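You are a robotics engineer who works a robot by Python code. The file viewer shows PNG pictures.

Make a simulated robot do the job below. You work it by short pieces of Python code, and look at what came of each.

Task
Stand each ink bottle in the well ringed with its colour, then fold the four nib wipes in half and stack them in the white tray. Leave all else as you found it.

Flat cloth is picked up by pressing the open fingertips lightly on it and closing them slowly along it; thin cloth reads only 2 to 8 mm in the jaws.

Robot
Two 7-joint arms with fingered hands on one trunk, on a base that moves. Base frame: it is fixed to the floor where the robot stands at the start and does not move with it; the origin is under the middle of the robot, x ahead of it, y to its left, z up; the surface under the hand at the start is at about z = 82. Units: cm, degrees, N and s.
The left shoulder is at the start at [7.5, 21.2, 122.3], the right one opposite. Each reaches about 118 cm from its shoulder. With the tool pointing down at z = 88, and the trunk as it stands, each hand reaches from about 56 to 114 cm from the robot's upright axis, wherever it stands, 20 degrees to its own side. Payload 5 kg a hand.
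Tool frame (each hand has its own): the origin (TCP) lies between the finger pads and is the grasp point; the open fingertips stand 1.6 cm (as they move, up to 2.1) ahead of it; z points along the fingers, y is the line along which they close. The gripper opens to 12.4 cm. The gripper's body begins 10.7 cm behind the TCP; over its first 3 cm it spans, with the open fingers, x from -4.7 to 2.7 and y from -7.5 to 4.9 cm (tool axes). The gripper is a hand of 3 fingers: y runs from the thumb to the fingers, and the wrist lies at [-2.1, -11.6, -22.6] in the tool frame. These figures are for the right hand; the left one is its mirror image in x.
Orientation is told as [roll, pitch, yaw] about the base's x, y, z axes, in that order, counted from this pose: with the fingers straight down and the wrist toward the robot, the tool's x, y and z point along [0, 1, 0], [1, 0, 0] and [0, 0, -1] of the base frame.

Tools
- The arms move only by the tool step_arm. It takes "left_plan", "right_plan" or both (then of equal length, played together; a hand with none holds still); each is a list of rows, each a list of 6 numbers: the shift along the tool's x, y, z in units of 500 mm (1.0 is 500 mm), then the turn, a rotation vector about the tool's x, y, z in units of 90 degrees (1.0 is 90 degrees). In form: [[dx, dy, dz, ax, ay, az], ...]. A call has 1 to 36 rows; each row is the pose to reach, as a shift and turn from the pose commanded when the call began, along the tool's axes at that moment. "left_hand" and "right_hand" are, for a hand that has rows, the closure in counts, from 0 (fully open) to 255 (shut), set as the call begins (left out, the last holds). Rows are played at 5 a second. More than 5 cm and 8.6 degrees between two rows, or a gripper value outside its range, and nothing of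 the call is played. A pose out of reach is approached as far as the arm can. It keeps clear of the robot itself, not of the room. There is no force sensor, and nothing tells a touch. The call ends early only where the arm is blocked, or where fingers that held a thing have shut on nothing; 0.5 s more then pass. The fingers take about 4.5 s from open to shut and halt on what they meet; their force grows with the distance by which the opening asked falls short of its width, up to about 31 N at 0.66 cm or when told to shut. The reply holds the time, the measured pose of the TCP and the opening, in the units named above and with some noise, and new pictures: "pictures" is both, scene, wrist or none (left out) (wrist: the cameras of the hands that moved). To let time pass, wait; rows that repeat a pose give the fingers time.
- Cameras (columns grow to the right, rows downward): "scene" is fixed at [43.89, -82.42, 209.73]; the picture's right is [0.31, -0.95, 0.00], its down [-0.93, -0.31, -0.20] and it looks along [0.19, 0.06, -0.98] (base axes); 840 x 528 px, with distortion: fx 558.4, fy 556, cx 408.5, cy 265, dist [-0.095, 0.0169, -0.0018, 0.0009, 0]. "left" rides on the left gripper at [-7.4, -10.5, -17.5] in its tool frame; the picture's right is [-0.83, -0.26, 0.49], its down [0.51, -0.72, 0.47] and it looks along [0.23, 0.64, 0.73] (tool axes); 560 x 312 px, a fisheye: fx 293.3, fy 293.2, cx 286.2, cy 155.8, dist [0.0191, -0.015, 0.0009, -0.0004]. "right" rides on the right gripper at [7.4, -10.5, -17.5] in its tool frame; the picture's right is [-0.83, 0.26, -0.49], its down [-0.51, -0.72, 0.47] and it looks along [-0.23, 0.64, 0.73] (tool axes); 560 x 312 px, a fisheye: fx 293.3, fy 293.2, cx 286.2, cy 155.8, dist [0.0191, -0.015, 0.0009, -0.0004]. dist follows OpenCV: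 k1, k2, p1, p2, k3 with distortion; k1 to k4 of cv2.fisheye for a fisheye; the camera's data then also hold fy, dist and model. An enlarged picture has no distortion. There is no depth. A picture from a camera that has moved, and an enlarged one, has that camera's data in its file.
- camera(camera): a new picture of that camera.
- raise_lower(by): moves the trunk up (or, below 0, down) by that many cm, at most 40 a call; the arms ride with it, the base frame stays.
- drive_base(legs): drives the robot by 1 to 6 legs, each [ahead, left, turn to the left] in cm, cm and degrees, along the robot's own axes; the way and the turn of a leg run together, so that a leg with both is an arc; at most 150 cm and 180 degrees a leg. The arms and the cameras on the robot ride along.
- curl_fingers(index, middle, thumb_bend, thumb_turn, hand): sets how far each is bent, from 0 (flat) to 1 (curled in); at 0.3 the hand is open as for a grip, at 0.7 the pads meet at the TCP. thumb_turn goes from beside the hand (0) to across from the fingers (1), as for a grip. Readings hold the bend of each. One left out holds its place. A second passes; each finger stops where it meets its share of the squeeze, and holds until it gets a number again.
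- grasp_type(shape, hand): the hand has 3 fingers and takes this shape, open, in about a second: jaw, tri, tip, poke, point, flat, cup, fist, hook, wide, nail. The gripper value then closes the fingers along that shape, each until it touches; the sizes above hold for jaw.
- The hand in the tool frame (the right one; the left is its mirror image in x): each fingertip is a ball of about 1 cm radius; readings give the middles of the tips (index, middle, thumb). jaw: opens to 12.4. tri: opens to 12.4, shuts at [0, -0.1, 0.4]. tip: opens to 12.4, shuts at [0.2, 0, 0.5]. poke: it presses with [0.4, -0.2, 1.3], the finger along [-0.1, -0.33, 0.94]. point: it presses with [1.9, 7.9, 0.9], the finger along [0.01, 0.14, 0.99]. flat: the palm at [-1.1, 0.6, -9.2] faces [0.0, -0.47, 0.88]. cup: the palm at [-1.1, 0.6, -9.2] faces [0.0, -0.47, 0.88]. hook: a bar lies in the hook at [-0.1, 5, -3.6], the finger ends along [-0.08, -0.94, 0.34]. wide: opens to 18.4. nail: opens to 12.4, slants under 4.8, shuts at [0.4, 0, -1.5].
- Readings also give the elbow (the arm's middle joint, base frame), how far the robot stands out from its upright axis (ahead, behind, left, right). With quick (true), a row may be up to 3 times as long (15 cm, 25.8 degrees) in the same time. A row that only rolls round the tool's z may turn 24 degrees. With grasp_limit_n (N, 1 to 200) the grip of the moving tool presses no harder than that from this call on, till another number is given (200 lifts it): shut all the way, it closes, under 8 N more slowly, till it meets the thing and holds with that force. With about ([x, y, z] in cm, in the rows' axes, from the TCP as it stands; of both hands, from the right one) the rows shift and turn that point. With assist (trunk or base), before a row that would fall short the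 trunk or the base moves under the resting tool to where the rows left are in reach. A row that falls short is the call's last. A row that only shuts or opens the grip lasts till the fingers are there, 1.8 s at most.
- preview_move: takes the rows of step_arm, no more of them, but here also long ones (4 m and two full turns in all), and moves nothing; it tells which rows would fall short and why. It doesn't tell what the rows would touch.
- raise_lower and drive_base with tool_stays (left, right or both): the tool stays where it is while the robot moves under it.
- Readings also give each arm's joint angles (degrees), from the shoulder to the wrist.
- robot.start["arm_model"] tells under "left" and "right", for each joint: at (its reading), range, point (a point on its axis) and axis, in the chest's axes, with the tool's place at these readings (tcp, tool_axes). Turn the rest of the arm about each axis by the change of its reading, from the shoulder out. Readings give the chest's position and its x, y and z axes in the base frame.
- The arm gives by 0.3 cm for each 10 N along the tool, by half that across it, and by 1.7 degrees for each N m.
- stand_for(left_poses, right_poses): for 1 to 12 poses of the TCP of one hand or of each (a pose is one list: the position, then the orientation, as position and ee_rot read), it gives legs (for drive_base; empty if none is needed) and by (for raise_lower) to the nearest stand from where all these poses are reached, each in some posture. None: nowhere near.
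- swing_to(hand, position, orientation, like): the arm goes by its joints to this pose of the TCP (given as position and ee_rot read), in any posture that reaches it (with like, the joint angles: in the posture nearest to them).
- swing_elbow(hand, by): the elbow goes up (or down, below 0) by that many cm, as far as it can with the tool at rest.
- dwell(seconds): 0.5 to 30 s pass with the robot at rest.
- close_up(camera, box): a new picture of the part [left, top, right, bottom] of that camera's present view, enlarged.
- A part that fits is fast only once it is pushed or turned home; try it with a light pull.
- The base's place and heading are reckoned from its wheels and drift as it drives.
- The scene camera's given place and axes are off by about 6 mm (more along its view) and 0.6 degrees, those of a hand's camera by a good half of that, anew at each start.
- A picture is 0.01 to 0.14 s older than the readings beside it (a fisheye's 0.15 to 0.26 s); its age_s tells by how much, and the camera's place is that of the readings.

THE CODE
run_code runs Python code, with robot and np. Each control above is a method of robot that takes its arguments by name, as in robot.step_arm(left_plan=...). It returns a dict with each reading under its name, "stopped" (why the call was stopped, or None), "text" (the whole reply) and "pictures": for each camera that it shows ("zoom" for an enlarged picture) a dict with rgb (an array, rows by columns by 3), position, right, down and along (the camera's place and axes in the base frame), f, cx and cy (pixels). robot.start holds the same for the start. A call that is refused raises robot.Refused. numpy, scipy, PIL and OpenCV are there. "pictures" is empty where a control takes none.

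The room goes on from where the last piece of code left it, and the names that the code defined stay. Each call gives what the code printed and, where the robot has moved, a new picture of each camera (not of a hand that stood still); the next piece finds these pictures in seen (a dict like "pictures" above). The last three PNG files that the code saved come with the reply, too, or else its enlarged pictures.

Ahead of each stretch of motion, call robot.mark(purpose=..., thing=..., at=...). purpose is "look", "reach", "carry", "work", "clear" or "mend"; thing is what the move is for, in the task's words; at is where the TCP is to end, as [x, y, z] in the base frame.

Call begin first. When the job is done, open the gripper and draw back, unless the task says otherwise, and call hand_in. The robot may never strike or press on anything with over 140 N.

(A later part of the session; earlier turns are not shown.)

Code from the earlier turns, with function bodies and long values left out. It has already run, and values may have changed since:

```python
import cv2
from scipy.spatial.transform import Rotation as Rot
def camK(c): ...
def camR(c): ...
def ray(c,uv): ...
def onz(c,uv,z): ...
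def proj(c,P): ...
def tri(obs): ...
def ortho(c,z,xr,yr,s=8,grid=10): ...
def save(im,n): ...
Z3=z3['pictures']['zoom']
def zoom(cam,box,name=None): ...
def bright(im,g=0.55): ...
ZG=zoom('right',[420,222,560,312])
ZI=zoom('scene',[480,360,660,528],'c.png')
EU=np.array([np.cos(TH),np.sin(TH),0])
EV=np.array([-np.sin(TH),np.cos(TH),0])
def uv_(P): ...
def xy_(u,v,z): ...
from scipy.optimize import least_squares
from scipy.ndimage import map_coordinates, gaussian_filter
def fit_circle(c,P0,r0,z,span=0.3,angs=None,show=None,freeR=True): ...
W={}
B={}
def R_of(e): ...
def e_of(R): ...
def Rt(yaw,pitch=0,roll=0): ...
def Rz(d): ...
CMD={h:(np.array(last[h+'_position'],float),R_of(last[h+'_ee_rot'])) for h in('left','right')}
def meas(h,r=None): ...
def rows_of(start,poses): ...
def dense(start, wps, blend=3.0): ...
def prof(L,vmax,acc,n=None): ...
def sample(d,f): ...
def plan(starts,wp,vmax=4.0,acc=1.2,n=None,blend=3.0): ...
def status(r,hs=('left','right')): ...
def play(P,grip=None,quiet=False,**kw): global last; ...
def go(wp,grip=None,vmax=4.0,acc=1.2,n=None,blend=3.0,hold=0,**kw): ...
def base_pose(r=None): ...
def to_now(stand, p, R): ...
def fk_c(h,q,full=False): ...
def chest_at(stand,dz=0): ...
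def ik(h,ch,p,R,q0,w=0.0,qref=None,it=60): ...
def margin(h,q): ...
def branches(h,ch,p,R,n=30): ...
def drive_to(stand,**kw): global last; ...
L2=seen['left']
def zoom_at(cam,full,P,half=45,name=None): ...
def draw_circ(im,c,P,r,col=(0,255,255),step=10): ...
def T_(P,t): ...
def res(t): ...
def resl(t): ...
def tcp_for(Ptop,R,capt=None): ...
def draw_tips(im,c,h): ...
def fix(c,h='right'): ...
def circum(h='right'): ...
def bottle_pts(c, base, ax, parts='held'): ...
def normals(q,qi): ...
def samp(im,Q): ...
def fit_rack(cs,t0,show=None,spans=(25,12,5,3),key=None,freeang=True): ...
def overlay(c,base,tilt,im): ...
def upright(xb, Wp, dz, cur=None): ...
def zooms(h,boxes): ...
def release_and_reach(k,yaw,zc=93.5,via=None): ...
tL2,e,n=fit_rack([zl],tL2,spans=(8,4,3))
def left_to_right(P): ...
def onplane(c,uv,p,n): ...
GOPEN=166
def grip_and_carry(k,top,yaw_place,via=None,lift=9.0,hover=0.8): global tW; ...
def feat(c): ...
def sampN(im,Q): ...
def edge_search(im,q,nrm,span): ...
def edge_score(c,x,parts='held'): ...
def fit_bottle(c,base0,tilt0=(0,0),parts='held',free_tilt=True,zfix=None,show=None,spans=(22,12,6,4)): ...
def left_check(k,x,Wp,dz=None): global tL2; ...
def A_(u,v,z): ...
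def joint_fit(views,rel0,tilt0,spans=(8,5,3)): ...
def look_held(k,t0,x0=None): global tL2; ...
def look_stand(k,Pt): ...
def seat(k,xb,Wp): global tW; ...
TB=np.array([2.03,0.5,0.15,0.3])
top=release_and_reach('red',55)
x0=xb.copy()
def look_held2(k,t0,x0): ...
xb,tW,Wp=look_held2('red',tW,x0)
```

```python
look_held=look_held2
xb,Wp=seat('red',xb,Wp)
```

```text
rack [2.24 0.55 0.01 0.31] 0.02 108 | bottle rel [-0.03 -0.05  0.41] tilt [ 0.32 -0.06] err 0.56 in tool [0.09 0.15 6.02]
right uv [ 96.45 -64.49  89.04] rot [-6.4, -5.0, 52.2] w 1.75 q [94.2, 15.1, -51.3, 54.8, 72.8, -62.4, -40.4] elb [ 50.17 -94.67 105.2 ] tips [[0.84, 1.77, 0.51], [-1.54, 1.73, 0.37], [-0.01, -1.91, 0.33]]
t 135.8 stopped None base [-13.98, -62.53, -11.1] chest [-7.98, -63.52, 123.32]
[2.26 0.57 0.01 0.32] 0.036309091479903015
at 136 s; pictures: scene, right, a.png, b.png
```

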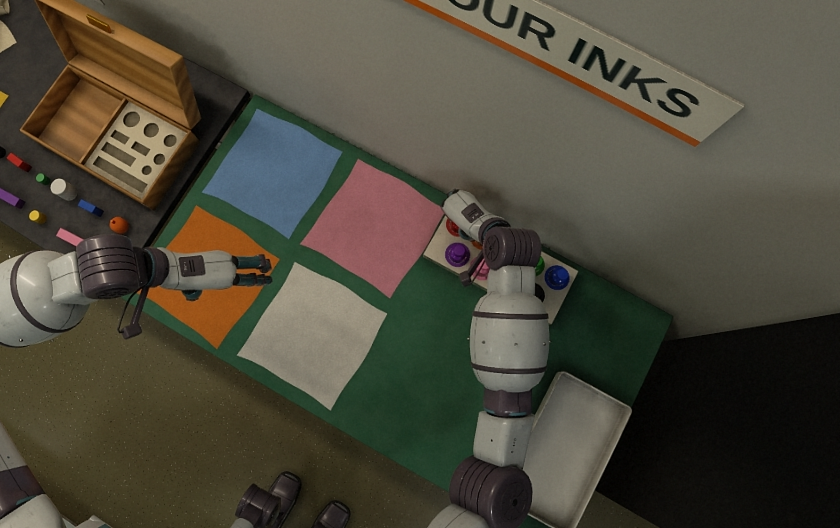

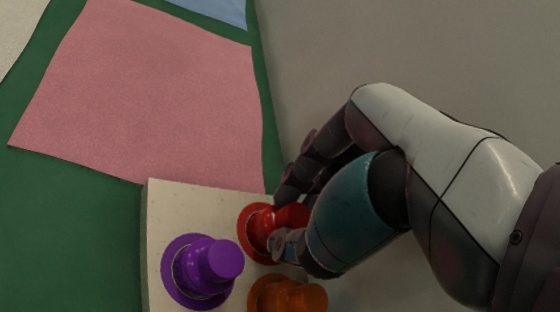

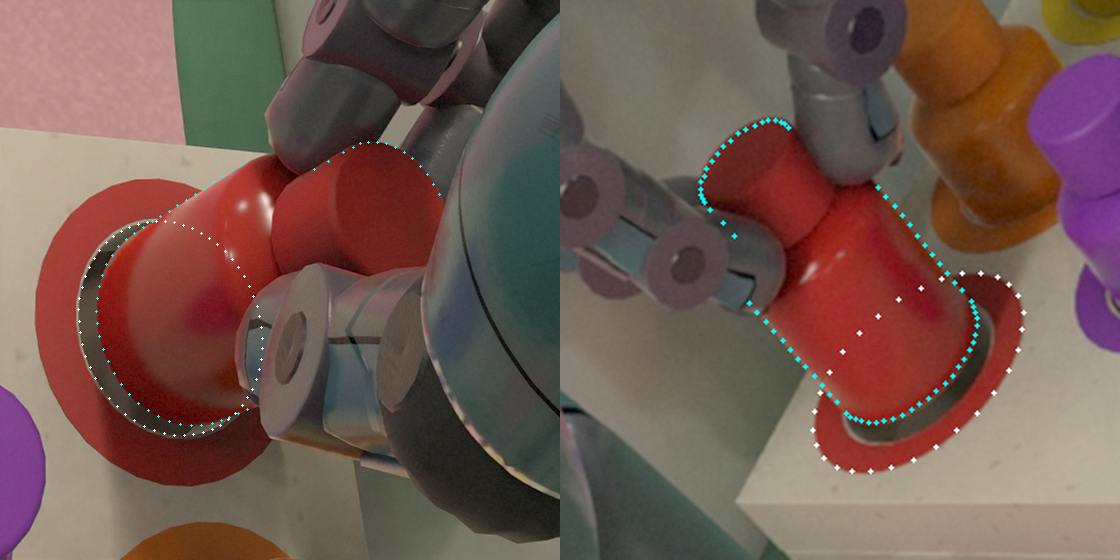

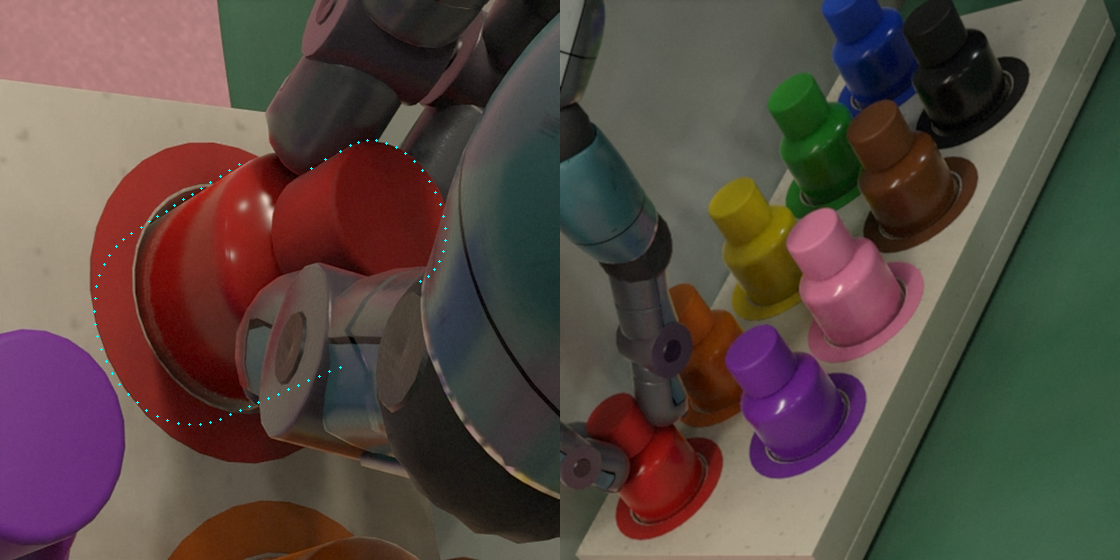

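```python
ZC2=zoom('scene',[225,145,460,425]); 
o=ortho(ZC2,82.1,(28,95),(-82,-38),s=12,grid=0)
def orthoT(c,z,ur,vr,s=12,grid=5,t=None):
    us=np.arange(ur[1],ur[0],-1/s); vs=np.arange(vr[1],vr[0],-1/s); U,V=np.meshgrid(us,vs,indexing='ij')
    P=U.reshape(-1,1)*EU+V.reshape(-1,1)*EV+[0,0,z]
    if t is not None: P=T_(P,t)
    q=proj(c,P).reshape(*U.shape,2).astype(np.float32); im=cv2.remap(c['rgb'],q[...,0],q[...,1],cv2.INTER_CUBIC).copy()
    if grid:
        for u in range(int(np.ceil(ur[0]/grid))*grid,int(ur[1])+1,grid):
            r=int(round((ur[1]-u)*s)); cv2.putText(im,str(u),(2,r+4),0,0.4,(255,255,0),1)
            for v in range(int(np.ceil(vr[0]/grid))*grid,int(vr[1])+1,grid): cv2.drawMarker(im,(int(round((vr[1]-v)*s)),r),(0,255,255),cv2.MARKER_CROSS,5,1)
        for v in range(int(np.ceil(vr[0]/grid))*grid,int(vr[1])+1,grid): cv2.putText(im,str(v),(int(round((vr[1]-v)*s))-14,12),0,0.4,(255,255,0),1)
    return im
a=orthoT(Z3,82.1,(40,102),(-66,-2),s=12); b=orthoT(ZC2,82.1,(40,102),(-66,-2),s=12); a[:,int(32*12):]=b[:,int(32*12):]; save(a,'a.png')
save(np.hstack([bright(orthoT(ZI,85,(43,80),(-123,-97),s=18),.8),bright(orthoT(ZI,82.4,(43,80),(-123,-97),s=18),.8)]),'b.png')
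print('tray h',[ (h,np.linalg.norm(proj(ZG,onz(ZG,(125,388),z0)-[0,0,h])-(88,386)).round(1)) for z0 in (85,) for h in (2.5,2.8,3.1,3.4,3.7)])
def evalpose(stand,poses,q0):
    ch=chest_at(stand); out={}
    for h,(p,R) in poses.items():
        q,e,pts=ik(h,ch,p,R,q0[h],w=0.3,it=50); out[h]=(q,e,uv_(pts[3]))
    return out
Q0={'right':[85,40,-53,90,70,-68,-10],'left':[85,40,-53,90,70,-68,10]}
def pick_poses(u,v): return {'left':(xy_(u,v+10.5,83.5),Rt(-8)),'right':(xy_(u,v-10.5,83.5),Rt(8))}
def lay_poses(v,z): return {'left':(xy_(63.6+10.5,v,z),Rt(-98)),'right':(xy_(63.6-10.5,v,z),Rt(-82))}
def show(nm,stand,poses):
    o=evalpose(stand,poses,Q0); print(nm,stand,' | '.join(f"{h[0]} {o[h][0].round().astype(int)} e{o[h][1]:.1f} m{margin(h,o[h][0]):.0f} elb{o[h][2].round().astype(int)}" for h in o))
for hd in (0,-15,-25,-40):
    st=(-1.6,-64,hd); show('white',st,pick_poses(58.8,-47.5)); show('pink ',st,pick_poses(87.7,-46.8)); show('lay0 ',st,lay_poses(-97,93)); show('lay1 ',st,lay_poses(-113,84.5))
for hd in (15,30): 
    st=(-1.6,-64,hd); show('orange',st,pick_poses(58.1,-18.5)); show('blue ',st,pick_poses(87.6,-18.3))
```

```text
tray h [(2.5, np.float64(12.0)), (2.8, np.float64(9.1)), (3.1, np.float64(6.4)), (3.4, np.float64(3.7)), (3.7, np.float64(2.0))]
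white (-1.6, -64, 0) l [ 63  68 -51 130  39 -66  52] e0.0 m14 elb[ 19   1 107] | r [ 83  28 -75 123  25 -94  73] e0.0 m21 elb[  42 -105   98]
pink  (-1.6, -64, 0) l [ 83  43 -54  84  48 -63  26] e0.0 m52 elb[ 37 -12 103] | r [ 91  15 -66  77  33 -72  48] e0.0 m38 elb[ 48 -95 102]
lay0  (-1.6, -64, 0) l [100  -6 -66  58  85 -73 -43] e0.0 m17 elb[ 51 -51 109] | r [ 113   63  -94  132   64 -115  148] e1.9 m0 elb[  31 -126  120]
lay1  (-1.6, -64, 0) l [ 170  -23   -3    2  122 -107 -172] e134.6 m0 elb[ 30 -62 159] | r [  65   76  -52  125   43 -107  125] e0.0 m8 elb[  16 -131  112]
white (-1.6, -64, -15) l [ 44  95 -44 135  33 -50  75] e0.0 m9 elb[ 25   0 125] | r [ 87  13 -81 115  27 -90  68] e0.0 m25 elb[  37 -104   98]
pink  (-1.6, -64, -15) l [ 71  65 -47  93  52 -58  34] e0.0 m51 elb[ 39  -9 107] | r [ 94  -4 -72  63  35 -67  43] e0.0 m19 elb[ 44 -91 104]
lay0  (-1.6, -64, -15) l [ 97  15 -62  73  83 -73 -34] e0.0 m38 elb[ 56 -48 107] | r [ 117   42  -97  124   64 -115  145] e0.2 m0 elb[  29 -125  121]
lay1  (-1.6, -64, -15) l [ 97  -8 -60  41  76 -66 -46] e0.0 m15 elb[ 51 -66 107] | r [  84   56  -68  118   38 -112  118] e0.0 m3 elb[  15 -129  107]
white (-1.6, -64, -25) l [ 59 109 -69 138  23 -41  90] e0.0 m6 elb[ 29  -4 134] | r [ 87   3 -84 109  27 -88  65] e0.0 m26 elb[  34 -103   98]
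pink  (-1.6, -64, -25) l [ 55  81 -39  97  56 -49  41] e0.0 m47 elb[ 40  -9 115] | r [ 95 -18 -75  52  37 -63  38] e0.0 m5 elb[ 41 -88 106]
lay0  (-1.6, -64, -25) l [ 94  28 -58  82  83 -72 -30] e0.0 m43 elb[ 59 -47 106] | r [ 117   30  -98  118   63 -114  142] e0.0 m1 elb[  27 -123  121]
lay1  (-1.6, -64, -25) l [ 93   8 -58  56  75 -67 -38] e0.0 m31 elb[ 56 -64 104] | r [  88   43  -72  112   35 -113  113] e0.0 m2 elb[  13 -127  104]
white (-1.6, -64, -40) l [ 76 125 -98 139  12 -34  99] e0.0 m5 elb[ 30  -9 139] | r [ 86 -11 -88 102  28 -84  58] e0.0 m12 elb[  28 -101   97]
pink  (-1.6, -64, -40) l [ 50 107 -60 101  58 -23  64] e0.0 m40 elb[ 46 -15 133] | r [ 95 -23 -81  42  42 -58  32] e22.7 m0 elb[ 35 -94 106]
lay0  (-1.6, -64, -40) l [ 86  49 -51  92  85 -70 -25] e0.0 m45 elb[ 62 -45 107] | r [ 118   12  -98  109   62 -110  136] e0.0 m5 elb[  23 -121  121]
lay1  (-1.6, -64, -40) l [ 88  29 -53  71  75 -66 -30] e0.0 m49 elb[ 60 -61 102] | r [  88   23  -72  103   28 -113  104] e0.0 m2 elb[  11 -123  101]
orange (-1.6, -64, 15) l [ 66  67 -45 105  66 -53   9] e0.0 m39 elb[  3   4 107] | r [  88   10  -78  102   24 -101   86] e0.0 m14 elb[ 52 -76  99]
blue  (-1.6, -64, 15) l [ 90  29 -44  50  61 -60 -16] e0.0 m48 elb[ 33 -11 104] | r [ 94   3 -66  58  27 -74  58] e0.0 m26 elb[ 54 -71 104]
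orange (-1.6, -64, 30) l [ 80  46 -55  96  63 -60   3] e0.0 m48 elb[  3   1 102] | r [  85   26  -72  111   24 -105   90] e0.0 m10 elb[ 57 -75  99]
blue  (-1.6, -64, 30) l [101   1 -42  20  59 -55 -32] e0.0 m18 elb[ 35 -20 111] | r [ 89  24 -59  73  27 -80  63] e0.0 m35 elb[ 59 -73 102]
at 136 s; pictures: a.png, b.png
```

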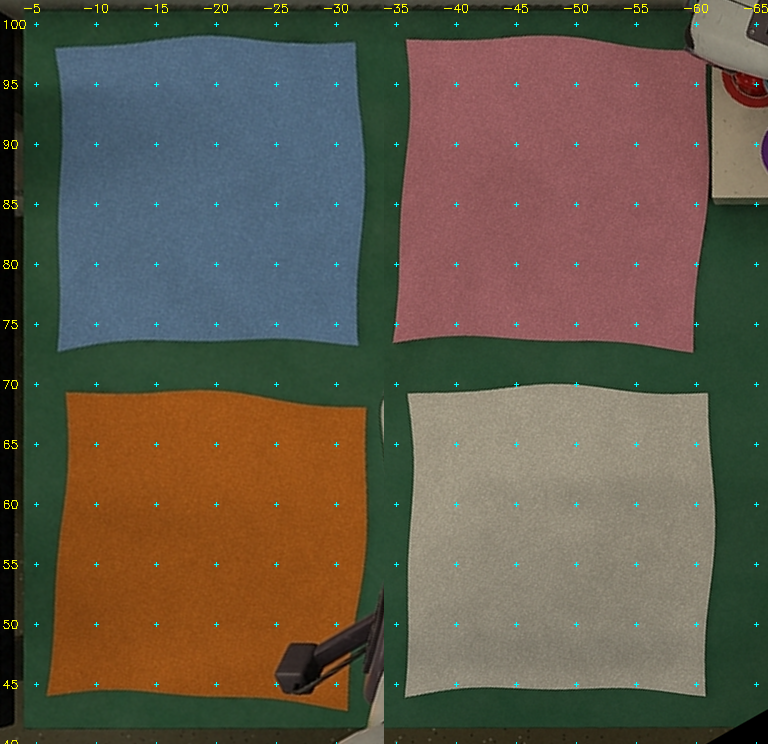

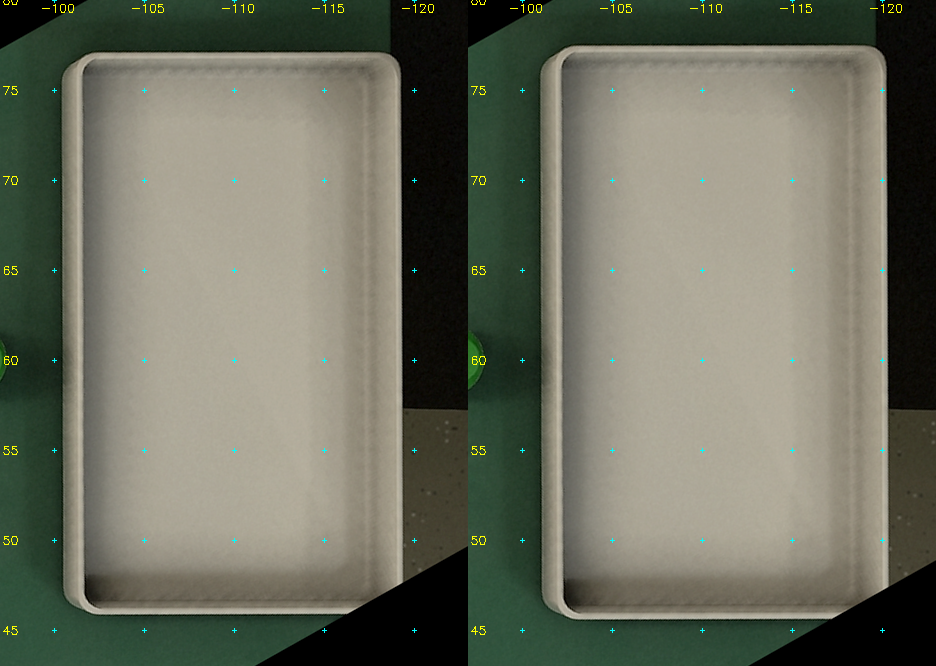

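```python
import itertools,time
t0=time.time(); res_=[]
def ev2(stand,poses,dz=0):
    ch=chest_at(stand,dz); out={}
    for h,(p,R) in poses.items():
        q,e,pts=ik(h,ch,p,R,Q0[h],w=0.3,it=35); out[h]=(q,e,uv_(pts[3]))
    return out
for u0,v0,hd,dz in itertools.product((-10,-2,6),(-45,-55,-64),(-35,-50,-65),(0,10)):
    m=[];qs=[]
    for ps in (lay_poses(-97,93),lay_poses(-113,84.5)):
        o=ev2((u0,v0,hd),ps,dz); m+= [margin(h,o[h][0])-100*(o[h][1]>0.1) for h in o]; qs.append(o)
    res_.append((min(m),u0,v0,hd,dz,np.round(m),qs[1]['right'][0].round(),qs[1]['left'][0].round()))
res_.sort(key=lambda r:-r[0])
for r in res_[:14]: print(*r)
print('dz0:')
for r in [r for r in res_ if r[4]==0][:8]: print(*r)
print(time.time()-t0)
```

```text
11.017910007388735 -2 -45 -65 10 [56. 11. 49. 18.] [ 84.  -5. -66.  61.  12. -84.  76.] [ 80.  35. -39.  51.  72. -59. -37.]
9.831205938346955 -2 -45 -65 0 [50. 10. 51. 20.] [ 93.  -3. -70.  68.  22. -91.  78.] [ 86.  40. -42.  59.  73. -64. -30.]
8.200875230388686 -10 -45 -65 0 [46.  9. 36.  8.] [ 96. -15. -70.  47.  21. -83.  75.] [ 92.  34. -35.  38.  72. -67. -46.]
7.432633981201889 6 -45 -65 0 [46.  7. 53. 20.] [ 90.   7. -70.  83.  23. -95.  79.] [ 83.  43. -47.  73.  71. -62. -17.]
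6.2308634319340115 6 -45 -65 10 [49.  6. 59. 26.] [ 79.   4. -64.  77.  11. -89.  75.] [ 77.  39. -45.  66.  69. -56. -23.]
5.337453186176219 -2 -45 -50 10 [51.  5. 26. 25.] [ 79.  12. -57.  75.  10. -90.  78.] [ 92.  11. -41.  28.  68. -58. -49.]
5.279674682174743 -10 -55 -65 0 [50.  5. 49.  9.] [ 93. -14. -73.  61.  21. -93.  83.] [ 81.  49. -37.  60.  80. -66. -38.]
5.025770791823689 -2 -45 -50 0 [45.  5. 39. 18.] [ 89.  16. -64.  81.  22. -97.  81.] [ 95.  17. -46.  41.  70. -64. -39.]
4.913007312701225 -2 -55 -65 0 [47.  5. 53. 15.] [  91.   -4.  -74.   79.   21. -100.   85.] [ 77.  53. -42.  76.  79. -62. -25.]
4.700987594116015 6 -55 -65 0 [36.  5. 56. 11.] [  88.    6.  -73.   93.   21. -104.   87.] [ 76.  55. -46.  88.  74. -59. -12.]
4.4651623165605905 -10 -45 -65 10 [51.  8. 20.  4.] [ 90. -19. -66.  37.  13. -74.  75.] [ 91.  28. -29.  22.  70. -60. -59.]
4.203136643586973 6 -45 -50 0 [47.  4. 44. 15.] [  86.   26.  -64.   94.   24. -100.   83.] [ 91.  21. -53.  59.  69. -63. -24.]
4.0563593226895165 -10 -55 -65 10 [56.  4. 51.  6.] [ 84. -17. -70.  54.  10. -86.  81.] [ 75.  44. -33.  53.  78. -61. -45.]
3.357962583239015 -10 -55 -50 10 [48.  3. 33. 22.] [ 80.   1. -61.  69.   8. -93.  83.] [ 89.  21. -39.  35.  72. -62. -54.]
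dz0:
9.831205938346955 -2 -45 -65 0 [50. 10. 51. 20.] [ 93.  -3. -70.  68.  22. -91.  78.] [ 86.  40. -42.  59.  73. -64. -30.]
8.200875230388686 -10 -45 -65 0 [46.  9. 36.  8.] [ 96. -15. -70.  47.  21. -83.  75.] [ 92.  34. -35.  38.  72. -67. -46.]
7.432633981201889 6 -45 -65 0 [46.  7. 53. 20.] [ 90.   7. -70.  83.  23. -95.  79.] [ 83.  43. -47.  73.  71. -62. -17.]
5.279674682174743 -10 -55 -65 0 [50.  5. 49.  9.] [ 93. -14. -73.  61.  21. -93.  83.] [ 81.  49. -37.  60.  80. -66. -38.]
5.025770791823689 -2 -45 -50 0 [45.  5. 39. 18.] [ 89.  16. -64.  81.  22. -97.  81.] [ 95.  17. -46.  41.  70. -64. -39.]
4.913007312701225 -2 -55 -65 0 [47.  5. 53. 15.] [  91.   -4.  -74.   79.   21. -100.   85.] [ 77.  53. -42.  76.  79. -62. -25.]
4.700987594116015 6 -55 -65 0 [36.  5. 56. 11.] [  88.    6.  -73.   93.   21. -104.   87.] [ 76.  55. -46.  88.  74. -59. -12.]
4.203136643586973 6 -45 -50 0 [47.  4. 44. 15.] [  86.   26.  -64.   94.   24. -100.   83.] [ 91.  21. -53.  59.  69. -63. -24.]
2.6749191284179688
at 136 s; pictures: none, as the robot has not moved
```

```python
def pair(uc,vc,z,yaw,half=10.6,toe=(0,0),pitch=0):
    d=np.array([-np.sin(np.radians(yaw)),np.cos(np.radians(yaw))])*half
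    return {'left':(xy_(uc+d[0],vc+d[1],z),Rt(yaw-toe[0],pitch)),'right':(xy_(uc-d[0],vc-d[1],z),Rt(yaw+toe[1],pitch))}
def prev(seq):
    a={h+'_plan':rows_of(CMD[h],[s[h] for s in seq]) for h in('left','right')}
    r=robot.preview_move(**a); return [l for l in r['text'].split('\n') if 'fingertips' not in l]
def emu(stand,ps): return {h:to_now(stand,*ps[h]) for h in ps}
pre=[{'left':CMD['left'],'right':(CMD['right'][0]+[0,0,6],CMD['right'][1])},pair(58.8,-48,92,0),pair(58.8,-48,83.3,0),pair(58.8,-48,98,0)]
print('pick',prev(pre))
for LS in ((-2,-45,-58),(-2,-45,-48),(-2,-55,-50),(-2,-64,-45),(-2,-64,-35)):
    seq=pre+[emu(LS,pair(63.6,v,z,-90,toe=(0,10))) for v,z in ((-96,99),(-98,94),(-103,91),(-108,87),(-113,84.5),(-114,92))]
    print(LS,prev(seq))
    for v,z in ((-98,94),(-113,84.5)): show('   ',LS,pair(63.6,v,z,-90,toe=(0,10)))
```

```text
pick ['every row is in reach']
(-2, -45, -58) ['every row is in reach']
    (-2, -45, -58) l [ 86  53 -48  84  76 -66 -11] e0.0 m49 elb[ 66 -44 108] | r [ 108    6  -85   91   44 -103  101] e0.0 m12 elb[   8 -103  114]
    (-2, -45, -58) l [ 89  31 -45  56  66 -62 -22] e0.0 m53 elb[ 59 -61 104] | r [ 92   7 -69  75  24 -92  79] e0.0 m23 elb[   5 -101  102]
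(-2, -45, -48) ['every row is in reach']
    (-2, -45, -48) l [ 92  38 -52  77  73 -68 -14] e0.0 m47 elb[ 63 -45 107] | r [ 108   18  -84   98   45 -105  105] e0.0 m10 elb[   9 -107  114]
    (-2, -45, -48) l [ 95  15 -48  43  65 -62 -28] e0.0 m38 elb[ 56 -62 106] | r [ 90  20 -65  83  24 -96  82] e0.0 m19 elb[   5 -104  102]
(-2, -55, -50) ['every row is in reach']
    (-2, -55, -50) l [ 86  53 -50  91  78 -67 -12] e0.0 m48 elb[ 65 -45 108] | r [ 113   10  -92  102   52 -107  117] e0.0 m8 elb[  14 -114  118]
    (-2, -55, -50) l [ 87  33 -50  68  69 -63 -19] e0.0 m52 elb[ 61 -60 102] | r [  90   15  -71   91   25 -103   90] e0.0 m12 elb[   6 -113  101]
(-2, -64, -45) ['every row is in reach']
    (-2, -64, -45) l [ 84  56 -49  97  81 -67 -14] e0.0 m47 elb[ 63 -45 108] | r [ 118    8  -97  107   60 -109  131] e0.0 m6 elb[  20 -120  122]
    (-2, -64, -45) l [ 85  37 -51  78  71 -63 -18] e0.0 m52 elb[ 61 -60 102] | r [  88   17  -72  100   25 -111   99] e0.0 m4 elb[  10 -121  100]
(-2, -64, -35) ['every row is in reach']
    (-2, -64, -35) l [ 90  42 -55  90  79 -69 -16] e0.0 m46 elb[ 61 -46 107] | r [ 118   19  -97  112   62 -111  135] e0.0 m4 elb[  23 -122  122]
    (-2, -64, -35) l [ 89  23 -56  69  70 -64 -22] e0.0 m46 elb[ 59 -61 102] | r [  88   30  -71  106   29 -112  105] e0.0 m3 elb[  11 -124  101]
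at 136 s; pictures: scene
```

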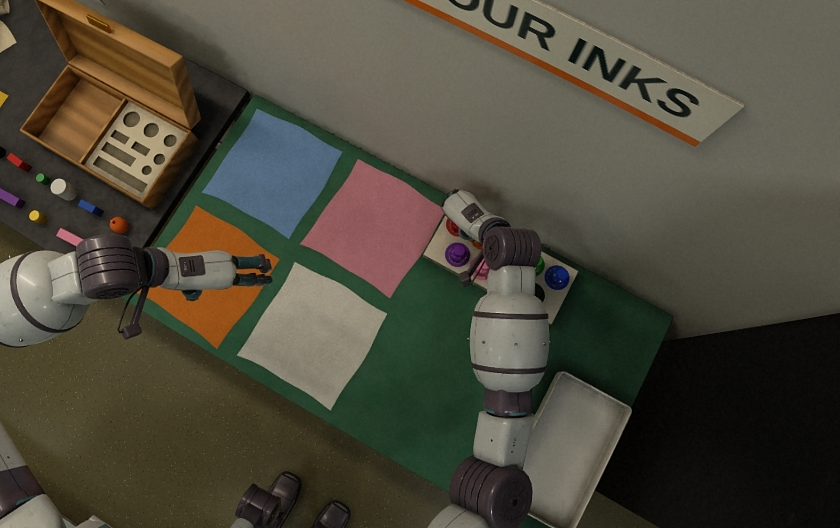

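```python
p0,R0=CMD['right']
robot.mark(purpose='clear',thing='red ink bottle in its well',at=[p0[0],p0[1],95])
play({'right':[(p0,R0)]*4},grip={'right':GOPEN},quiet=True)
tR=np.array([2.05,0.5,0,0.3]); tL=np.array([1.7,-0.3,0,0.3])
gl=T_(xy_(57.0,-36.3-2.0,87.5),tL); gr=T_(xy_(57.0,-61.6+2.0,87.5),tR); print(uv_(gl),uv_(gr))
wp={'right':[(np.r_[p0[:2],95],R0,2.0),(gr+[6,-3,7],Rt(8),5.0),(gr,Rt(0))],'left':[(gl+[0,2,8],Rt(-8),5.0),(gl,Rt(0))]}
P=plan(CMD,wp); print(len(P['left']),robot.preview_move(left_plan=rows_of(CMD['left'],P['left']),right_plan=rows_of(CMD['right'],P['right']))['text'])
cam=lambda h,p,R:p+R@np.array([7.4 if h=='right' else -7.4,-10.5,-17.5])
print('min cam gap',min(np.linalg.norm(cam('left',*a)-cam('right',*b)) for a,b in zip(P['left'],P['right'])))
robot.mark(purpose='reach',thing='white nib wipe',at=gr.tolist())
r=go(wp,grip={'left':152,'right':152},hold=1)
```

```text
[ 58.51 -38.36  87.5 ] [ 58.81 -58.81  87.5 ]
19 every row is in reach
left fingertips at the last pose, as now bent (base frame): [[56.8, -51.2, 87.1], [57.4, -48.8, 87.0], [42.9, -47.5, 87.3]]
right fingertips at the last pose, as now bent (base frame): [[49.5, -68.8, 87.0], [49.1, -71.2, 87.0], [43.1, -68.4, 87.2]]
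min cam gap 5.6548972083916835
right uv [ 58.87 -58.75  87.43] rot [0.1, -0.1, -11.4] w 4.92 q [75.3, 23.6, -63.2, 124.8, 20.1, -107.0, 70.4] elb [  40.52 -101.15   92.68] tips [[0.92, 3.47, 0.52], [-1.61, 3.49, 0.47], [-0.04, -3.51, 0.25]]
left uv [ 58.53 -38.25  87.44] rot [-0.2, 0.2, -11.2] w 5.05 q [67.2, 66.3, -50.9, 133.4, 38.5, -76.9, 61.3] elb [ 21.51  -0.02 106.8 ] tips [[-0.83, 3.51, 0.52], [1.59, 3.47, 0.52], [-0.04, -3.63, 0.36]]
t 142.2 stopped None base [-13.98, -62.53, -11.1] chest [-7.96, -63.51, 123.32]
at 142 s; pictures: scene, right, left
```

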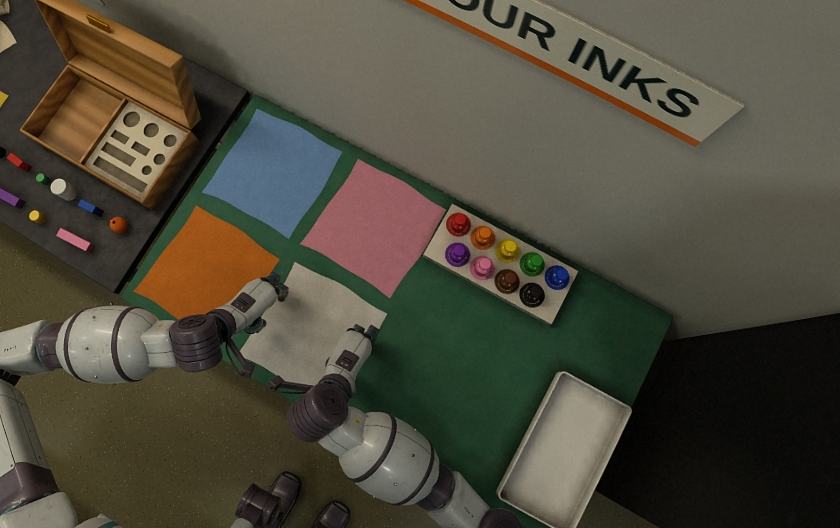

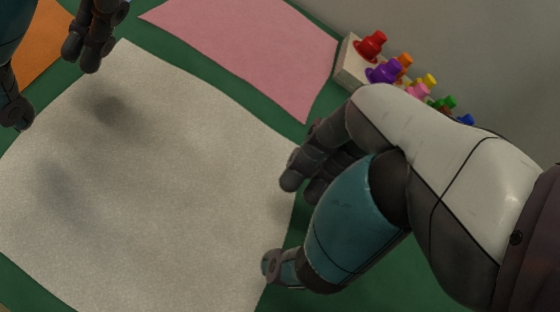

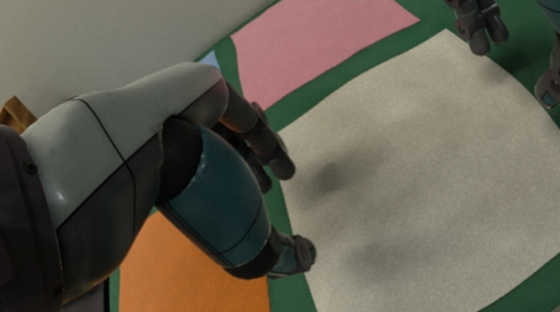

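```python
robot.mark(purpose='reach',thing='white nib wipe',at=gr.tolist())
last=robot.swing_elbow(hand='right',by=13); status(last)
zr1,zr2,zr3=zooms('right',[[215,140,365,290],[0,0,170,170],[0,0,312,312]])
zl1,zl2_,zl3=zooms('left',[[200,130,360,290],[390,0,560,170],[248,0,560,312]])
a=bright(zr1['rgb'],.7); draw_tips(a,zr1,'right'); b=bright(zr2['rgb'],.7); draw_tips(b,zr2,'left')
c=bright(zl1['rgb'],.7); draw_tips(c,zl1,'left'); d=bright(zl2_['rgb'],.7); draw_tips(d,zl2_,'right')
save(np.vstack([np.hstack([b,a]),np.hstack([c,d])]),'a.png')
```

```text
left uv [ 58.55 -38.25  87.48] rot [-0.2, 0.2, -11.2] w 5.05 q [67.2, 66.3, -50.9, 133.3, 38.4, -76.9, 61.3] elb [ 21.51  -0.02 106.89] tips [[-0.83, 3.51, 0.52], [1.59, 3.47, 0.52], [-0.04, -3.63, 0.36]]
right uv [ 58.86 -58.7   87.43] rot [-0.1, -0.2, -11.3] w 4.92 q [94.4, 28.8, -82.8, 124.7, 32.5, -98.5, 87.9] elb [  46.44 -104.79  105.1 ] tips [[0.92, 3.47, 0.52], [-1.61, 3.49, 0.47], [-0.04, -3.51, 0.25]]
t 143.6 stopped None base [-13.97, -62.53, -11.1] chest [-7.99, -63.51, 123.38]
at 144 s; pictures: scene, a.png
```

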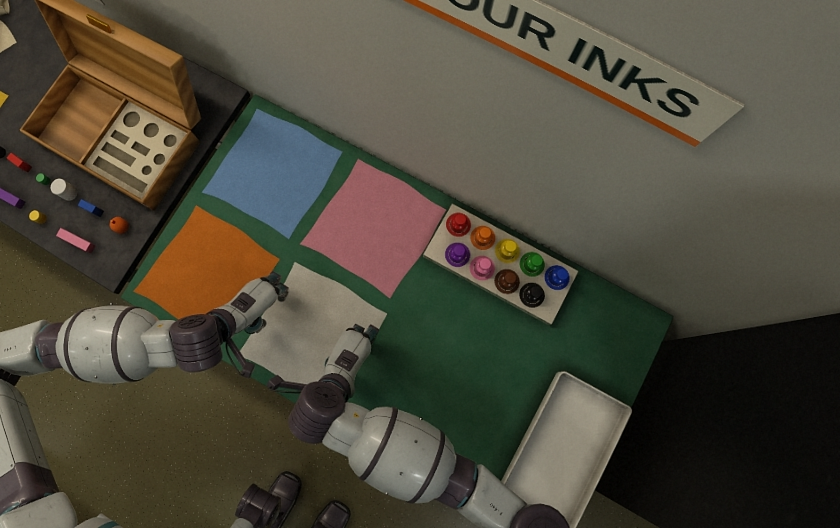

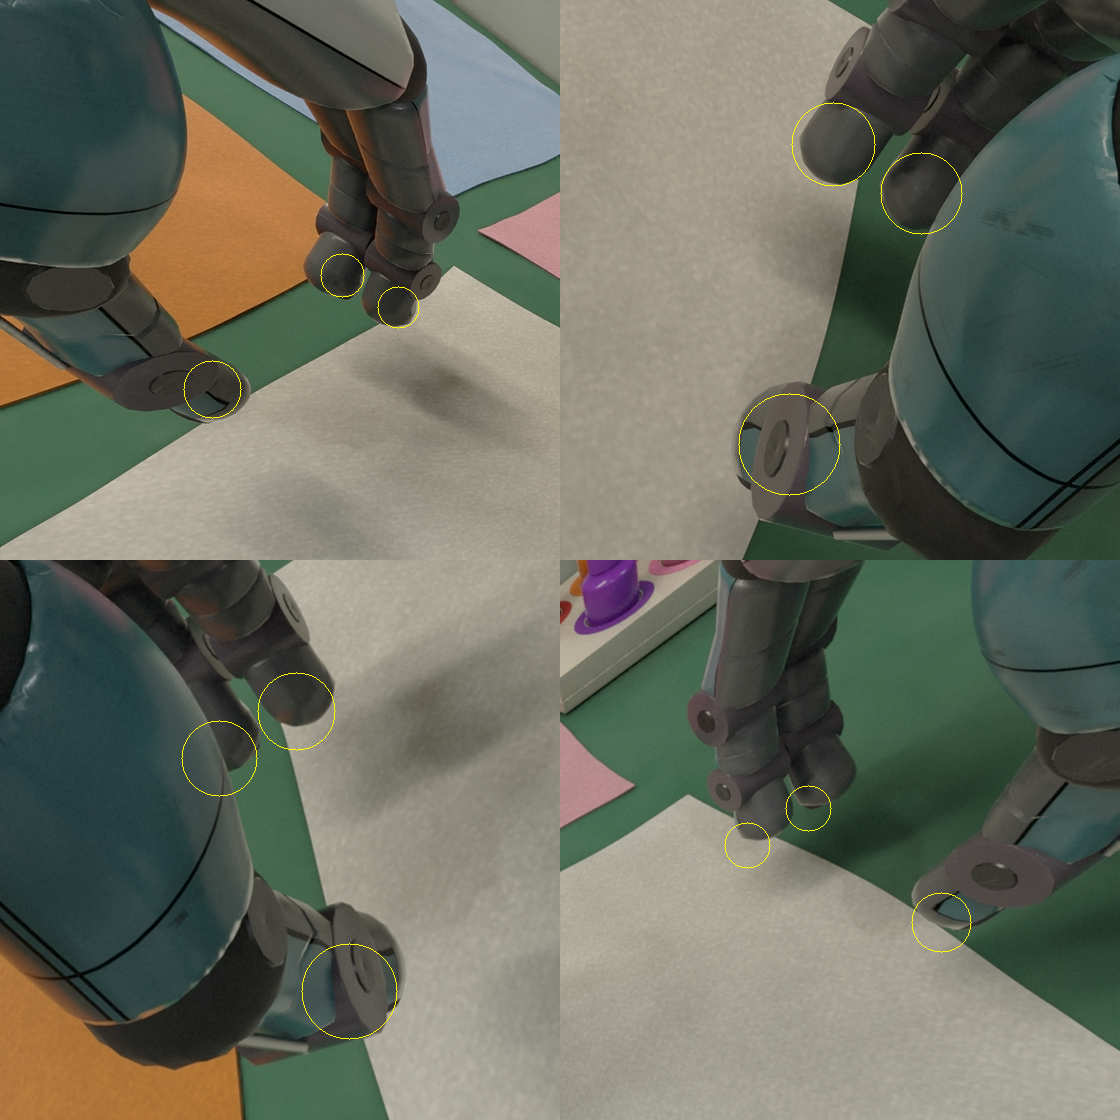

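```python
ZCL=82.1
def outline(c,uc,vc,s=16):
    ur=(uc-15,uc+15);vr=(vc-14.3,vc+14.3); im=orthoT(c,ZCL,ur,vr,s=s,grid=0).astype(float)
    im=np.stack([gaussian_filter(im[...,i],1.2) for i in range(3)],-1); H,Wd=im.shape[:2]; col=np.median(im[H//2-40:H//2+40,Wd//2-40:Wd//2+40].reshape(-1,3),0); g=np.array([30,62,42.])
    f=((im-g)@(col-g))/((col-g)@(col-g)); pts=[]
    for t in np.arange(-11.5,11.6,0.5):
        for d,(a,b) in enumerate((((0,t),(1,0)),((0,t),(-1,0)),((t,0),(0,1)),((t,0),(0,-1)))):
            rs=np.arange(10.5,14.2,1/s); U=a[0]+b[0]*rs; V=a[1]+b[1]*rs
            v=map_coordinates(f,[(15-U)*s,(14.3-V)*s],order=1,mode='nearest'); gr_=-np.gradient(v); k=np.argmax(gr_)
            if gr_[k]>0.05 and v[:max(1,k-6)].min()>0.55: pts.append((d,t,uc+U[k],vc+V[k]))
    pts=np.array(pts); out=[];nr=[];sd=[]
    for d in range(4):
        p=pts[pts[:,0]==d]; j=2 if d<2 else 3; ok=np.ones(len(p),bool)
        for it in range(3): cf=np.polyfit(p[ok,1],p[ok,j],6); r_=p[:,j]-np.polyval(cf,p[:,1]); ok=abs(r_)<max(0.08,2.5*np.std(r_[ok]))
        p=p[ok]; p[:,j]=np.polyval(cf,p[:,1]); out+= [xy_(a,b,ZCL) for a,b in p[:,2:]]; nr+=[[EU,-EU,EV,-EV][d]]*len(p); sd+=[d]*len(p)
    return np.array(out),np.array(nr),np.array(sd)
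OUT={'white':outline(ZC2,57,-48.7),'pink':outline(ZC2,86,-48.1),'blue':outline(Z3,86,-19.6),'orange':outline(Z3,56.5,-19.6)}
for k,(P,N,sd) in OUT.items(): print(k,[int((sd==d).sum()) for d in range(4)],[round(float(np.mean(uv_(P[sd==d])[:,0 if d<2 else 1])),2) for d in range(4)])
def moved(c,x):
    c=dict(c); M=Rot.from_rotvec(x[3:6],degrees=True).as_matrix(); c['position']=np.array(c['position'])+x[:3]
    for k in('right','down','along'): c[k]=M@np.array(c[k])
    return c
def is_green(v): return (v[...,1]>v[...,0]*1.18)&(v[...,1]>v[...,2]*1.08)&(v[...,1]<v[...,0]*2.6)
def reg_cam(cs,keys,x0,spans=(30,14,6,4),show=None,rotw=2.0):
    # pose of a hand camera in the scene frame, from the wipes' outlines
    P=np.concatenate([OUT[k][0] for k in keys]); N=np.concatenate([OUT[k][1] for k in keys]); x=np.array(x0,float); Tn=np.cross(N,[0,0,1])
    ims=[np.stack([gaussian_filter(c['rgb'][...,i]/255.,1.0) for i in range(3)],-1) for c in cs]
    for sp in spans:
        dat=[]
        for c,im in zip(cs,ims):
            m=moved(c,x); q=proj(m,P); tg=proj(m,P+0.1*Tn)-q; n=np.c_[tg[:,1],-tg[:,0]]; n/=np.linalg.norm(n,axis=1,keepdims=True); n*=np.sign(((proj(m,P+0.1*N)-q)*n).sum(1))[:,None]
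            H,Wd=im.shape[:2]; ok=np.where((q[:,0]>8)&(q[:,0]<Wd-8)&(q[:,1]>8)&(q[:,1]<H-8)&((P-m['position'])@m['along']>5))[0]; ts=np.arange(-sp-6,sp+6.01,.5); idx=[];E=[]
            for i in ok:
                v=samp(im,q[i]+np.outer(ts,n[i])); g=np.linalg.norm(np.gradient(v,axis=0),axis=1); gm=is_green(v); cl=(~gm)&(v.max(1)>0.25)
                sc=np.zeros(len(ts)); sc[12:-12]=g[12:-12]*gm[22:-2]*cl[2:-22]*np.exp(-0.5*(ts[12:-12]/sp)**2)
                if sc.max()>0.008: idx.append(i);E.append(q[i]+ts[np.argmax(sc)]*n[i])
            if idx: dat.append((c,np.array(idx),np.array(E),n[idx]))
        f=lambda x:np.concatenate([((proj(moved(c,x),P[idx])-E)*n).sum(1) for c,idx,E,n in dat]+[(x[3:6]-x0[3:6])*rotw])
        s=least_squares(f,x,loss='cauchy',f_scale=max(0.8,sp/7)); x=s.x
    if show is not None:
        c,idx,E,n=dat[0]
        for p in proj(moved(c,x),P[idx]): cv2.circle(show,(int(round(p[0])),int(round(p[1]))),1,(255,255,255),-1)
        for p in E: cv2.circle(show,(int(round(p[0])),int(round(p[1]))),1,(255,0,0),-1)
    return x,float(np.median(abs(s.fun))),len(s.fun)
a=bright(zr3['rgb'],.8); xr_,e,n=reg_cam([zr3,zr1,zr2],list(OUT),np.array([-2.1,-0.45,0,0,0,-0.3]),show=a); print('right',xr_,e,n)
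b=bright(zl3['rgb'],.8); xl_,e,n=reg_cam([zl3,zl1,zl2_],list(OUT),np.array([-1.6,0.6,-0.6,0,0,-0.3]),show=b); print('left',xl_,e,n)
save(np.hstack([a,b]),'a.png')
obs={'left':[[(zl1,(297,128)),(zr2,(391,299))],[(zl1,(222,175)),(zr2,(333,267))],[(zl1,(357,405)),(zr2,(214,391))]],
     'right':[[(zr1,(276,143)),(zl2_,(202,252))],[(zr1,(360,190)),(zl2_,(265,218))],[(zr1,(225,440)),(zl2_,(388,337))]]}
for h in obs:
    p,R=meas(h)
    for o,t in zip(obs[h],last[h+'_fingertips']):
        X,e=tri([(moved(c,xr_ if any(c is z for z in (zr1,zr2)) else xl_),q) for c,q in o]); print(h,'tip in scene uv',uv_(X),e,'reported minus true',uv_(p+R@np.array(t)-X))
```

```text
white [47, 47, 47, 47] [69.56, 44.57, -36.12, -61.13]
pink [46, 47, 47, 45] [98.6, 73.62, -35.58, -60.58]
blue [47, 47, 47, 47] [98.58, 73.6, -6.95, -31.96]
orange [47, 36, 47, 40] [69.03, 44.14, -6.94, -32.19]
right [-1.71  0.03  0.28 -0.04  0.45 -0.42] 0.02402112204062146 571
left [-1.95  0.7  -0.51  0.45 -0.03 -0.17] 0.019317782034547596 367
left tip in scene uv [ 60.44 -39.02  86.98] [0.15, 0.15] reported minus true [ 1.62 -0.06 -0.03]
left tip in scene uv [ 60.16 -36.79  87.26] [0.14, 0.14] reported minus true [ 1.86  0.13 -0.31]
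left tip in scene uv [ 53.49 -38.05  86.34] [0.04, 0.04] reported minus true [ 1.44 -0.24  0.79]
right tip in scene uv [ 60.6  -58.26  87.16] [0.09, 0.09] reported minus true [ 1.74  0.46 -0.24]
right tip in scene uv [ 60.74 -60.85  86.89] [0.01, 0.01] reported minus true [1.62 0.53 0.09]
right tip in scene uv [ 54.19 -59.72  85.77] [0.07, 0.07] reported minus true [1.16 0.98 1.39]
at 144 s; pictures: a.png
```

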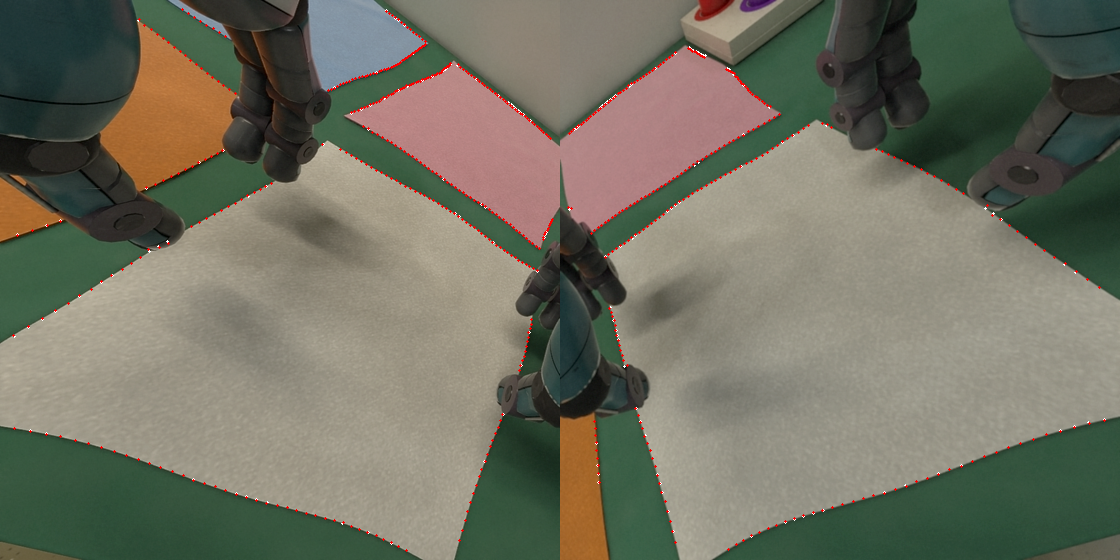

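```python
def draw_ball(im,c,P,r=1.0,col=(255,255,0)):
    v=P-np.array(c['position']); d=np.linalg.norm(v); v/=d; e1=np.cross(v,[0,0,1.]); e1/=np.linalg.norm(e1); e2=np.cross(v,e1); a=np.radians(np.arange(0,360,12))
    for q in proj(c,P+r*(np.outer(np.cos(a),e1)+np.outer(np.sin(a),e2))): cv2.circle(im,(int(round(q[0])),int(round(q[1]))),1,col,-1)
OFF={'left':xy_(1.74,0.03,-0.17),'right':xy_(1.68,0.5,-0.08)}
za,=zooms('right',[[0,35,115,150]]); zb,=zooms('left',[[455,5,560,115]])
ims=[]
for c,x,h in ((za,xr_,'left'),(zb,xl_,'right'),(zl1,xl_,'left'),(zr1,xr_,'right')):
    im=bright(c['rgb'],.65); p,R=meas(h)
    for t in last[h+'_fingertips']: draw_ball(im,moved(c,x),p+R@np.array(t)-OFF[h])
    ims.append(im)
save(np.vstack([np.hstack(ims[:2]),np.hstack(ims[2:])]),'a.png')
for h,c,x in (('left',zl1,xl_),('right',zr1,xr_)):
    p,R=meas(h); print(h,'camera in tool',R.T@(moved(c,x)['position']-(p-OFF[h])),'tcp true uv',uv_(p-OFF[h]))
```

```text
left camera in tool [ -6.99 -10.88 -16.92] tcp true uv [ 56.81 -38.28  87.65]
right camera in tool [  7.85 -10.24 -17.9 ] tcp true uv [ 57.18 -59.2   87.51]
at 144 s; pictures: a.png
```

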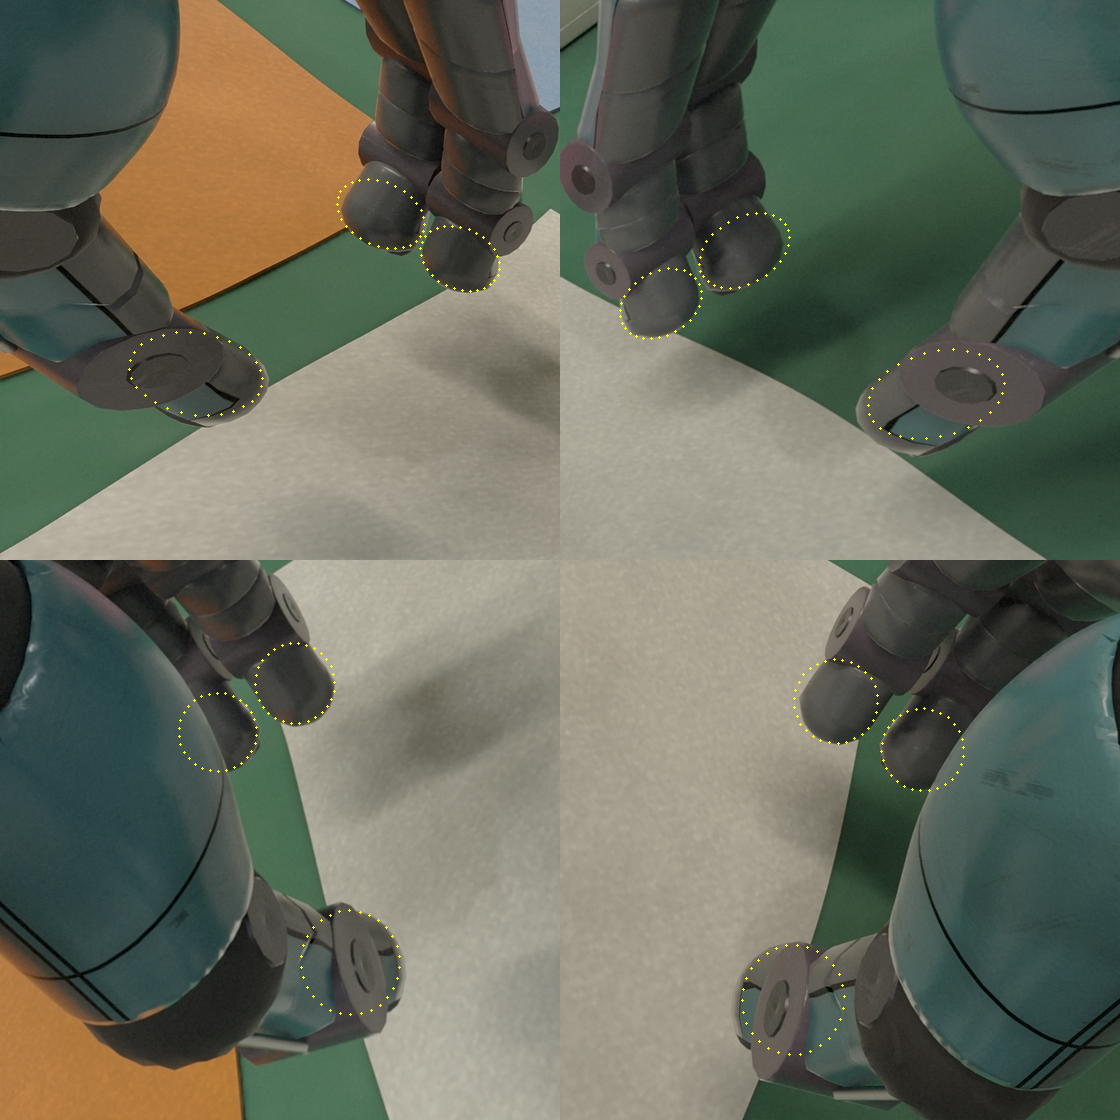

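```python
CAMTOOL={'left':np.array([-6.99,-10.88,-16.92]),'right':np.array([7.85,-10.24,-17.9])}
tl=xy_(57.0,-38.3,83.42)+OFF['left']; tr=xy_(57.0,-59.6,83.42)+OFF['right']; print(uv_(tl),uv_(tr))
robot.mark(purpose='reach',thing='white nib wipe',at=tr.tolist())
r=go({'left':[(tl+[0,0,1.5],Rt(0)),(tl,Rt(0))],'right':[(tr+[0,0,1.5],Rt(0)),(tr,Rt(0))]},n=7,hold=1,blend=1)
def cross_views(name='a.png'):
    za,=zooms('right',[[0,40,170,210]]); zb,=zooms('left',[[390,10,560,180]])
    zc,=zooms('left',[[200,130,360,290]]); zd,=zooms('right',[[205,135,365,295]])
    save(np.vstack([np.hstack([bright(za['rgb'],.75),bright(zb['rgb'],.75)]),np.hstack([bright(zc['rgb'],.75),bright(zd['rgb'],.75)])]),name); return za,zb,zc,zd
cv_=cross_views()
for h in CMD: print(h,'meas-cmd',meas(h)[0]-CMD[h][0])
```

```text
[ 58.74 -38.27  83.25] [ 58.68 -59.1   83.34]
left uv [ 58.72 -38.2   83.63] rot [-0.1, -0.1, -11.2] w 5.05 q [63.8, 65.4, -52.2, 131.2, 33.9, -73.6, 61.8] elb [ 20.97  -0.34 105.3 ] tips [[-0.83, 3.51, 0.52], [1.59, 3.47, 0.52], [-0.04, -3.6, 0.31]]
right uv [ 58.74 -59.    83.69] rot [0.1, -0.4, -11.3] w 4.96 q [91.8, 29.4, -85.0, 123.4, 28.6, -95.7, 88.3] elb [  45.42 -105.28  103.31] tips [[0.84, 3.32, 0.45], [-1.61, 3.49, 0.47], [0.03, -3.57, 0.27]]
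t 145.2 stopped None base [-13.98, -62.53, -11.1] chest [-8.12, -63.53, 123.35]
left meas-cmd [-0.01  0.07  0.38]
right meas-cmd [0.08 0.08 0.35]
at 145 s; pictures: scene, right, left, a.png
```

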